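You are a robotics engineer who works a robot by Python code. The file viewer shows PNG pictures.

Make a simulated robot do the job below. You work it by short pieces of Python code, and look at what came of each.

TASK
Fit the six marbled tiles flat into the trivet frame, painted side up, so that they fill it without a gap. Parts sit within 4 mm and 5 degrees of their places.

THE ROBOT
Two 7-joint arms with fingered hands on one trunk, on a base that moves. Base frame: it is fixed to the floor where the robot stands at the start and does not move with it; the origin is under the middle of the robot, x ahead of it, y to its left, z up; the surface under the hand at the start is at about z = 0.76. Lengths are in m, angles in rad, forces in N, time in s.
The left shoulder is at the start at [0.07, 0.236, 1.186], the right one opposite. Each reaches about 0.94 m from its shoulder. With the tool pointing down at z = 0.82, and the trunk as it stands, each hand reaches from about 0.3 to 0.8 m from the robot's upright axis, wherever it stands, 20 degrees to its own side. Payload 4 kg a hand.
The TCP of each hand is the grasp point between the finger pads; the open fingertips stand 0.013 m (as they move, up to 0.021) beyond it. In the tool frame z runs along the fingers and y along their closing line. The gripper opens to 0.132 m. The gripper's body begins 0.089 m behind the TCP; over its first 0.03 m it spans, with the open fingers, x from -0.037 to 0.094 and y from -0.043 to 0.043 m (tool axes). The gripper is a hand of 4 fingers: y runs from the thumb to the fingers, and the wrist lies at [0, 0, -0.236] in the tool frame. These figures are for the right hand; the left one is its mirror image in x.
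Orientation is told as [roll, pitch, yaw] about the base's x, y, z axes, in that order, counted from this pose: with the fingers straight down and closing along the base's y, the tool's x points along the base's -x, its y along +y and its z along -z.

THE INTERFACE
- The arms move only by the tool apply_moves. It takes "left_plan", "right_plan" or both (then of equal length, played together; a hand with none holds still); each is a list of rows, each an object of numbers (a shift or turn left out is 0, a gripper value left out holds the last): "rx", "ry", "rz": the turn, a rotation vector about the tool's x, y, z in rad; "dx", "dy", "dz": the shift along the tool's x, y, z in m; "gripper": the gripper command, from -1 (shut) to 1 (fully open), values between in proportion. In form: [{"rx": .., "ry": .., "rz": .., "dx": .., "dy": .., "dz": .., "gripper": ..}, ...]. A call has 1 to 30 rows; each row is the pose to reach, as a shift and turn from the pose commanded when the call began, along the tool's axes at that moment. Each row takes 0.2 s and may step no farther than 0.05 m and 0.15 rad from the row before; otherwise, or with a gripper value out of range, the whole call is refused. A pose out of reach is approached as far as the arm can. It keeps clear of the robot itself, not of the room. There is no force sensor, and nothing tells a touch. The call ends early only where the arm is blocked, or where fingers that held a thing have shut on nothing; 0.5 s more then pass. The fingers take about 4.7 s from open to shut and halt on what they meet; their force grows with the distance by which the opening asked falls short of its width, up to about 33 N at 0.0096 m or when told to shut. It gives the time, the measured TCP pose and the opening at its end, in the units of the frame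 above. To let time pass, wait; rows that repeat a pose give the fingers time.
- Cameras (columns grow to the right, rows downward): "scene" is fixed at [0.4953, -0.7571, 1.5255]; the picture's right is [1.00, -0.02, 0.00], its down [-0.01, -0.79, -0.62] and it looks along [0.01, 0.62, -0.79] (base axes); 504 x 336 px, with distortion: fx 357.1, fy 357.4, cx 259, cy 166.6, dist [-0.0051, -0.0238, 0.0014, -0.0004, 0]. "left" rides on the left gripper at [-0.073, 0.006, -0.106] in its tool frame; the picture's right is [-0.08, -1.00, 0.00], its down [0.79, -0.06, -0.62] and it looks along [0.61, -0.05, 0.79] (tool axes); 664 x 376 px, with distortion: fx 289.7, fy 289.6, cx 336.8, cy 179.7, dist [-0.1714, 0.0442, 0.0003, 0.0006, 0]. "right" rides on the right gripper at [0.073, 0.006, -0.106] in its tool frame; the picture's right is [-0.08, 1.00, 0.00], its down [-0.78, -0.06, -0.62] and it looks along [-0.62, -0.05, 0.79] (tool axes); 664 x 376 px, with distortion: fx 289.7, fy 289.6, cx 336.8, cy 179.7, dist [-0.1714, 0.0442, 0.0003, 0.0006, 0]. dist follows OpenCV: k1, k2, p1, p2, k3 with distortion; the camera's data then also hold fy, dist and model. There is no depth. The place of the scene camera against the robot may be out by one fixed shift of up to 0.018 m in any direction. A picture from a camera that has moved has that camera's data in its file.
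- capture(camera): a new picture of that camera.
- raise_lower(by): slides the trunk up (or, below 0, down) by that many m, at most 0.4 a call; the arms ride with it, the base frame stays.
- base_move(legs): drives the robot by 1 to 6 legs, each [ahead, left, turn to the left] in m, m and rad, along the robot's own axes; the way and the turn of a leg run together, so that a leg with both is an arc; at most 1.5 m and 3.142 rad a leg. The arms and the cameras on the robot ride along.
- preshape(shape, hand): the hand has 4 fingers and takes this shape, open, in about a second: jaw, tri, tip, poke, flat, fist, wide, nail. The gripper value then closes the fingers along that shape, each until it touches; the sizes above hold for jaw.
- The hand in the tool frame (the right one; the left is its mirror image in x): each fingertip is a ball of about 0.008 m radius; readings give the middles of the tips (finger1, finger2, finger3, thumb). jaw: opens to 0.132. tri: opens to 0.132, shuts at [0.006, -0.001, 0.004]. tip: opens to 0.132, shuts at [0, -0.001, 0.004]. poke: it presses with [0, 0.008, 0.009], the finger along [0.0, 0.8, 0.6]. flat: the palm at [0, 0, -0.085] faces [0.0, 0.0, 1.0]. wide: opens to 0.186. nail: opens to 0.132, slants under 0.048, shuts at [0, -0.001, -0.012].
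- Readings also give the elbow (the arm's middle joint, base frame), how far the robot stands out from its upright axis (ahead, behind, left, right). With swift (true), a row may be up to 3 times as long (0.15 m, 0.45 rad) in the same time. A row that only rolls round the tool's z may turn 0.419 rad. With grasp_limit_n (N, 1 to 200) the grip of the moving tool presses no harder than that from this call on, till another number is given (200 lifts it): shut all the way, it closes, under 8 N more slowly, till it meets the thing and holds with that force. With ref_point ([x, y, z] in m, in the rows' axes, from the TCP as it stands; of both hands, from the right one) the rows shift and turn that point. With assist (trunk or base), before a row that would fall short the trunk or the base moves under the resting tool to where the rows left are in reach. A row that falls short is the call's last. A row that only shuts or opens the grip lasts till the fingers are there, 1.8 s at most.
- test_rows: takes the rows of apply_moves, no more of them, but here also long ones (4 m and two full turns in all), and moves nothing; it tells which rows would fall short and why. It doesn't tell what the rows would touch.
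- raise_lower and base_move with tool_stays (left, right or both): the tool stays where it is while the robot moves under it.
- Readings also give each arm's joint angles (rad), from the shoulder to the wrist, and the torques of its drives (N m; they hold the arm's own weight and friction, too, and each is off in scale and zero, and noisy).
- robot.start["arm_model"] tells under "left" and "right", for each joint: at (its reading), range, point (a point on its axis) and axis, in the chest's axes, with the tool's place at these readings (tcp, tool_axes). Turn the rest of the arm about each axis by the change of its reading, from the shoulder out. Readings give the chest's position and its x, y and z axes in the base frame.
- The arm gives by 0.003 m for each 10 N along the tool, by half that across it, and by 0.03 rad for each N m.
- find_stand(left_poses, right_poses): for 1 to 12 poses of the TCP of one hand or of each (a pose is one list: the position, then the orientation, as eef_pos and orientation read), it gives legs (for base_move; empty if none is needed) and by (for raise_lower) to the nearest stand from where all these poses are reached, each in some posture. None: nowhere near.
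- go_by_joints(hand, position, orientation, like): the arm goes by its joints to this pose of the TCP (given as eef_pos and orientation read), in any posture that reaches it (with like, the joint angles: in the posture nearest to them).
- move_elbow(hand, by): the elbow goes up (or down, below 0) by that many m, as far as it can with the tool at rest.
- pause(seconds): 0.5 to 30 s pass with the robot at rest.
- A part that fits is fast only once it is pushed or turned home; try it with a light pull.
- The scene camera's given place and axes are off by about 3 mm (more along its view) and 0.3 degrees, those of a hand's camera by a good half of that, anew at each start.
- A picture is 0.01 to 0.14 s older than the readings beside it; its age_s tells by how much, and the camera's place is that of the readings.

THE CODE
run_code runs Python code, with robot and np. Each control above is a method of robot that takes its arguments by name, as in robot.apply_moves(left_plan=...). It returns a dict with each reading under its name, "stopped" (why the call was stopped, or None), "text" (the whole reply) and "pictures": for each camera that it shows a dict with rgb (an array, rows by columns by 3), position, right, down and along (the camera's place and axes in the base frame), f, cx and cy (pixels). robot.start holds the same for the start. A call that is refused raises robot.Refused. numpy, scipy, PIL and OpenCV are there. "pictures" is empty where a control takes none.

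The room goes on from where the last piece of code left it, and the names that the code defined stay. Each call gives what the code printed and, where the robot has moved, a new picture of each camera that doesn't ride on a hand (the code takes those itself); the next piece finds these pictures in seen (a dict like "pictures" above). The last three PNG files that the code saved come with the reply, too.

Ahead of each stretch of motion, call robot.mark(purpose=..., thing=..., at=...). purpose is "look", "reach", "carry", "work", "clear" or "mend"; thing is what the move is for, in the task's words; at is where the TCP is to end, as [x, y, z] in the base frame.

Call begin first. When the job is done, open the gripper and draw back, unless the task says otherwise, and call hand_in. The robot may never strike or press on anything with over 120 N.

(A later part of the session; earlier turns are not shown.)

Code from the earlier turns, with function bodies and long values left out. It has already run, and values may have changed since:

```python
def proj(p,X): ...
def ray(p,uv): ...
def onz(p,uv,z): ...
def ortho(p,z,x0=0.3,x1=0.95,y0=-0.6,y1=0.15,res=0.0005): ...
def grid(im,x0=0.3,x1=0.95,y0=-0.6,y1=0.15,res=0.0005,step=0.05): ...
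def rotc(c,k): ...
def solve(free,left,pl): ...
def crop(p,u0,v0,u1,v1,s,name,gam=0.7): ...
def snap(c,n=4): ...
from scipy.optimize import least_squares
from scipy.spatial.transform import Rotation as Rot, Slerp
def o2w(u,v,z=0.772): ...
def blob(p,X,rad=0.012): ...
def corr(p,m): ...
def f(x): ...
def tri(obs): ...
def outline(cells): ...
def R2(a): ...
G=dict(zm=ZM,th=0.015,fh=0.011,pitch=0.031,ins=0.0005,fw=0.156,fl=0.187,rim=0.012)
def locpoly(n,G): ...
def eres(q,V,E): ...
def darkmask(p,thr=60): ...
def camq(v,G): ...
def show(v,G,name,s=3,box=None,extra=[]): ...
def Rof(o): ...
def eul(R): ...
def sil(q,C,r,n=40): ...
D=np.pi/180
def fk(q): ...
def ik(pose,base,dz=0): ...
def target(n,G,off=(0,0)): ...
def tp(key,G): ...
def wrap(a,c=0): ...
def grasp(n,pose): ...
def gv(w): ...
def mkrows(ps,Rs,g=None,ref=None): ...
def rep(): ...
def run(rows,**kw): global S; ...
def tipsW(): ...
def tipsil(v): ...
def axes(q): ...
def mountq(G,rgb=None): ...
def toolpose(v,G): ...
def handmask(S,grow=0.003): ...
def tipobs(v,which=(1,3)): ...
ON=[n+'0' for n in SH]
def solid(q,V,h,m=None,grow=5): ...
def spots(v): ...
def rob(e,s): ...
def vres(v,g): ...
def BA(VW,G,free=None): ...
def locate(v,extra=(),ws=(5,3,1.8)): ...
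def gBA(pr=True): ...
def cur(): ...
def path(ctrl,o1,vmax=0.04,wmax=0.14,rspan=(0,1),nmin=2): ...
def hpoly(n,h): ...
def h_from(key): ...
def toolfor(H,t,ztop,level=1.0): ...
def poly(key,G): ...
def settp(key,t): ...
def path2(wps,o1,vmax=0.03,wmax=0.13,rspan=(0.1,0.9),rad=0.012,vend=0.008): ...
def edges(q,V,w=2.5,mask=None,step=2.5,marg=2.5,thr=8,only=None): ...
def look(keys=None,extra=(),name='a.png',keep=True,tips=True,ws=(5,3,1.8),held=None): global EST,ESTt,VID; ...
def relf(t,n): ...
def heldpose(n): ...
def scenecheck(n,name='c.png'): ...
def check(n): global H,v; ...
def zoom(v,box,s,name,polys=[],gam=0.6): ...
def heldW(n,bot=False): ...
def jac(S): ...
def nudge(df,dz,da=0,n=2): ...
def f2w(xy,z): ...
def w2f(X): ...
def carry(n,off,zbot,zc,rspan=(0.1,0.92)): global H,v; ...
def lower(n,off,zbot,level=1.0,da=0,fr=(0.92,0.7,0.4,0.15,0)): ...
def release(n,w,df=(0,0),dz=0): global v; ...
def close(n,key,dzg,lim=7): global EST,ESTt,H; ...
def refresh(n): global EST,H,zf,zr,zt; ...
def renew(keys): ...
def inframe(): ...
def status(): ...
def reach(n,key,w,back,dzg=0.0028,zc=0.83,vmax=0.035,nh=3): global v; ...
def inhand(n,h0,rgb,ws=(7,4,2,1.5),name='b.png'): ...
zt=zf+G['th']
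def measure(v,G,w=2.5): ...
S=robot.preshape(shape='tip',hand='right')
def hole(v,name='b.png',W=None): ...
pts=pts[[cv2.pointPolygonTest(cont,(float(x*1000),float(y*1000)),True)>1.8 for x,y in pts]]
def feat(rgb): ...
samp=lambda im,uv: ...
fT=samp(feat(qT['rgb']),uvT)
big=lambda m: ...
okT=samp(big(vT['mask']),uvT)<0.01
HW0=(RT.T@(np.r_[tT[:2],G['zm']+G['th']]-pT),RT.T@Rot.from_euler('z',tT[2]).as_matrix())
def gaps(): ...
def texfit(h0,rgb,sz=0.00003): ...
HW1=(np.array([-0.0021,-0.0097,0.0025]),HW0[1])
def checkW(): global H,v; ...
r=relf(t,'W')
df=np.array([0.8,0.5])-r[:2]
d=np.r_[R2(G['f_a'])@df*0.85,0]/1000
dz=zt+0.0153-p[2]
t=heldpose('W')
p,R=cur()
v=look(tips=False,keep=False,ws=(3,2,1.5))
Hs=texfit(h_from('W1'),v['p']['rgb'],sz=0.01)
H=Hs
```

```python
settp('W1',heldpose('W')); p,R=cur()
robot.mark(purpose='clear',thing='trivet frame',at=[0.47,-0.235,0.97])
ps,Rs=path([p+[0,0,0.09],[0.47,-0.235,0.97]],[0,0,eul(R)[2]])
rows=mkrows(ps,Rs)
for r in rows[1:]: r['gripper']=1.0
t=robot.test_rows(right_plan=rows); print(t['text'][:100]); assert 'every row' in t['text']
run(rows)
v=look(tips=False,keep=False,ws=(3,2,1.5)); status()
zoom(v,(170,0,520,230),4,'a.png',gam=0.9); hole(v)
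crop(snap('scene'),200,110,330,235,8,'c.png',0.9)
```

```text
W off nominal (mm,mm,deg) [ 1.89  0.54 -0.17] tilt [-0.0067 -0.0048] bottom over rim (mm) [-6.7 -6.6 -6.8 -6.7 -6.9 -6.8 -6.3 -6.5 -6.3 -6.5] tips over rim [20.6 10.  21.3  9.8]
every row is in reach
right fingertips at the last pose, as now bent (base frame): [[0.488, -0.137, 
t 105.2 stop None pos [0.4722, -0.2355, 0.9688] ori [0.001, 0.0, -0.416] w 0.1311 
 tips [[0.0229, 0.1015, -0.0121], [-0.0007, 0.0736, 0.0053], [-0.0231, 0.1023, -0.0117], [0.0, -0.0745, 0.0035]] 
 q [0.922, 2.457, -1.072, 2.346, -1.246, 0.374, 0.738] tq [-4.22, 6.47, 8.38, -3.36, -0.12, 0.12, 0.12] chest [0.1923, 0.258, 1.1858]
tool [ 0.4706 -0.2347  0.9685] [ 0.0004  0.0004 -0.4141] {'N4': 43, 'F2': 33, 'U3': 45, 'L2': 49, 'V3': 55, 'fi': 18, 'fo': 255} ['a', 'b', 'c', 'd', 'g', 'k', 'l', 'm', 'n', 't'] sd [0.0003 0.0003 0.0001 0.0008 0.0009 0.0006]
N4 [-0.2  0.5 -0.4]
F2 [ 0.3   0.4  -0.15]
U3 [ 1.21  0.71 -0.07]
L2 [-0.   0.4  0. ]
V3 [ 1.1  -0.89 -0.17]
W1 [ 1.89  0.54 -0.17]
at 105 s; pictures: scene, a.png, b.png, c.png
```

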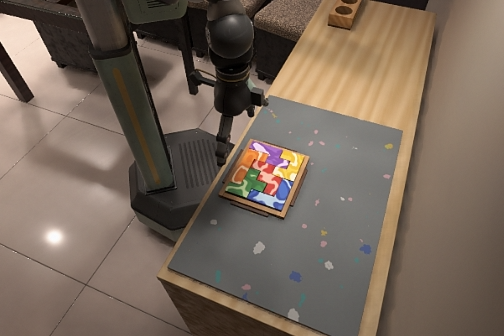

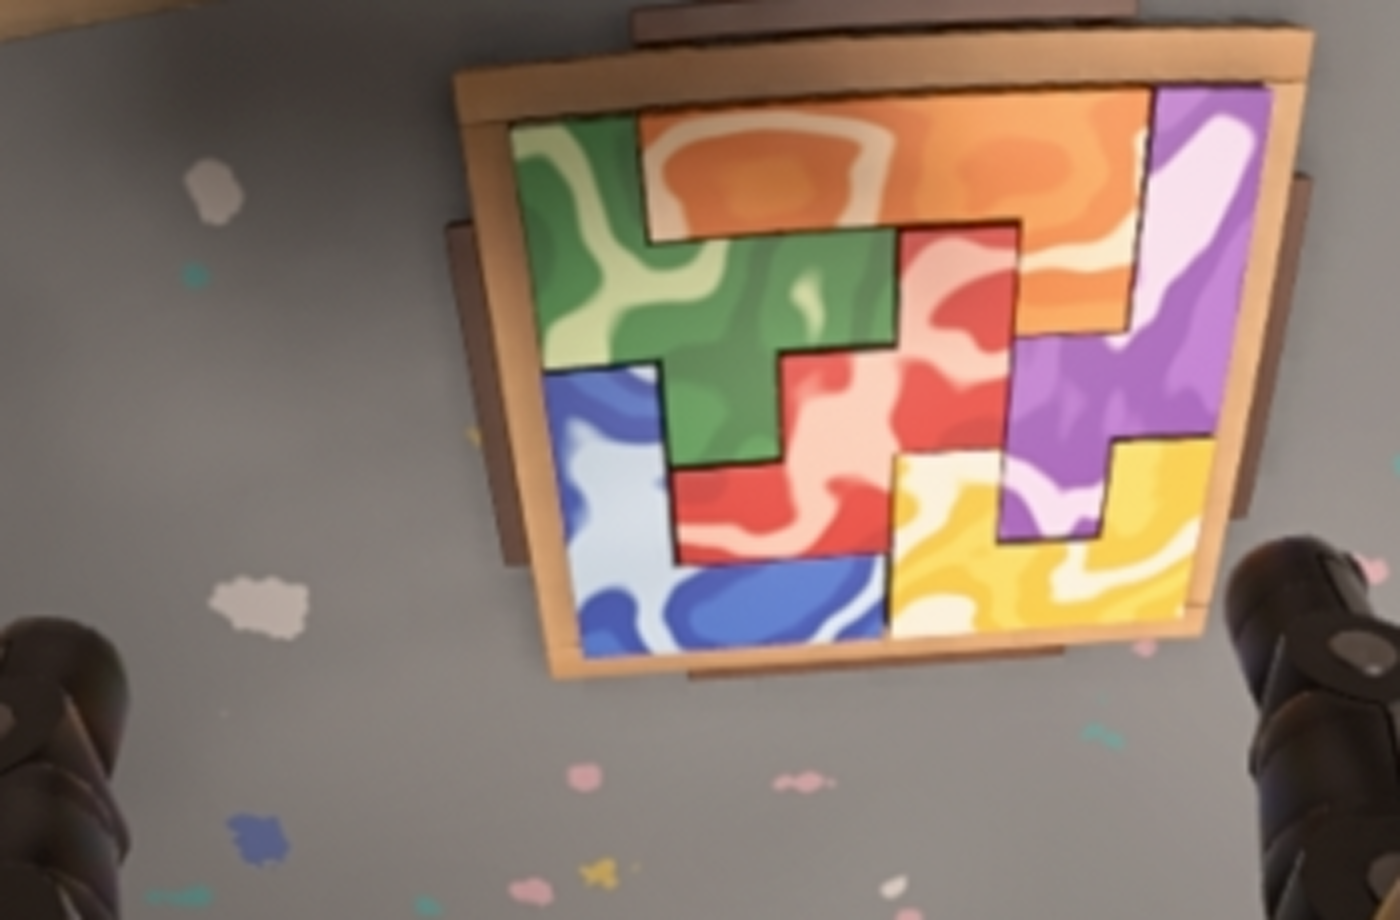

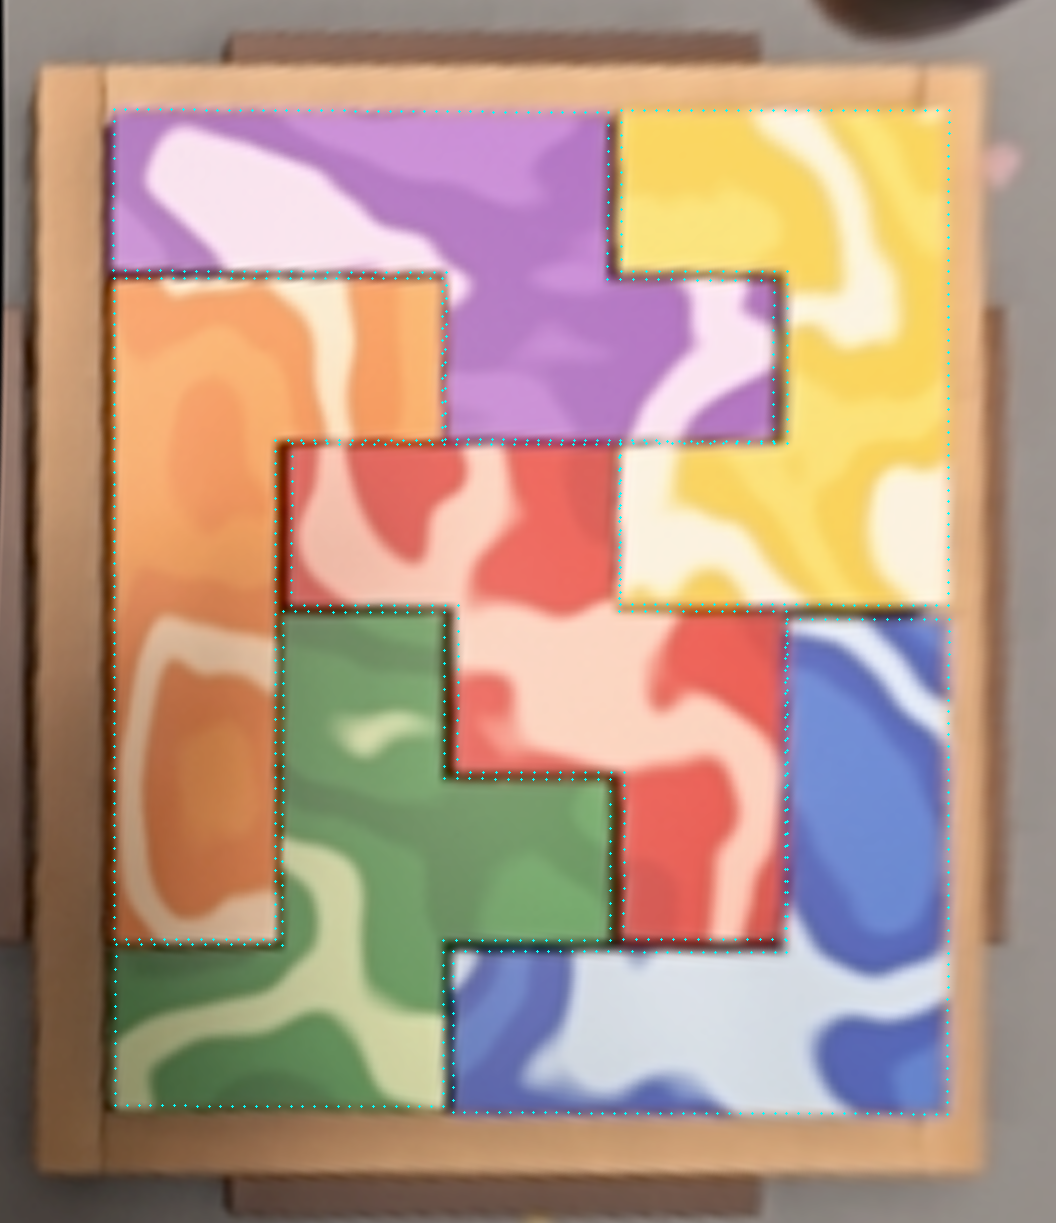

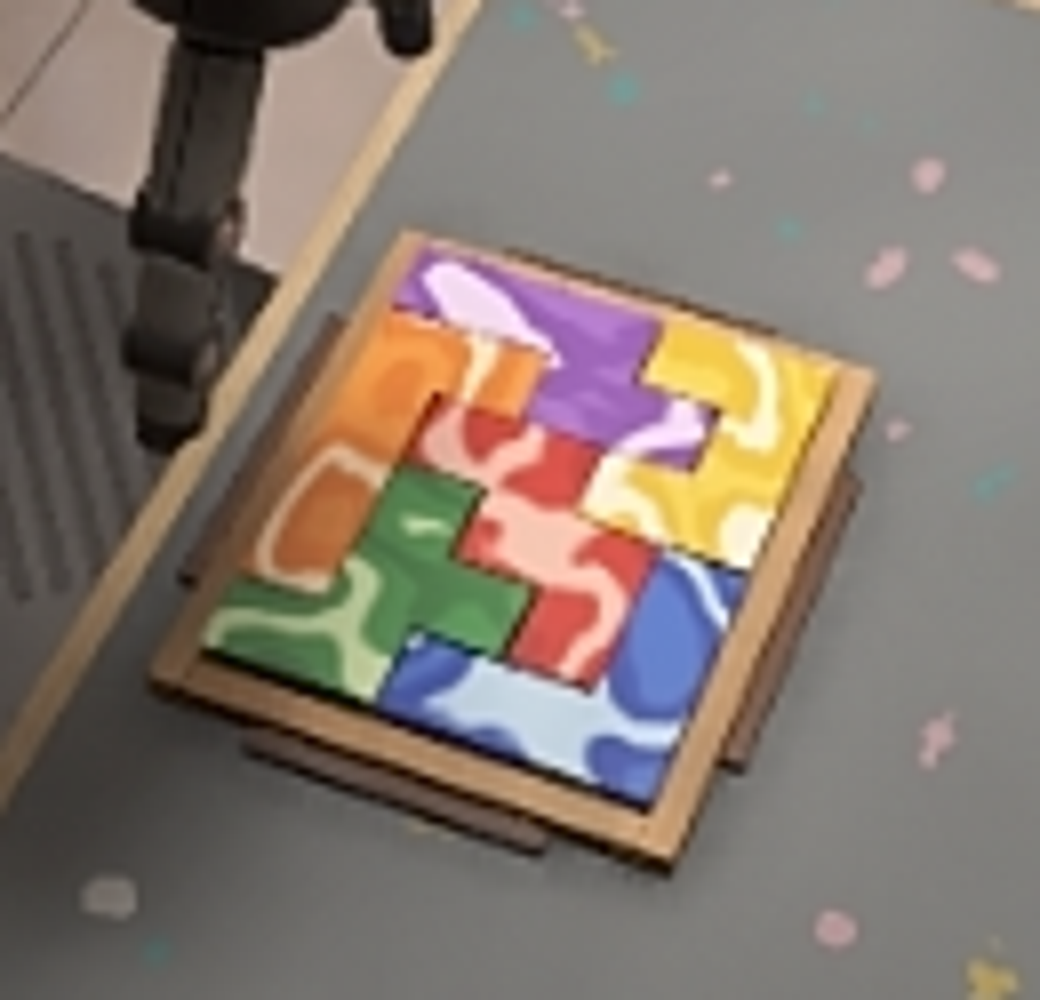

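Request:
hand_in()

```text
Handed in.
```

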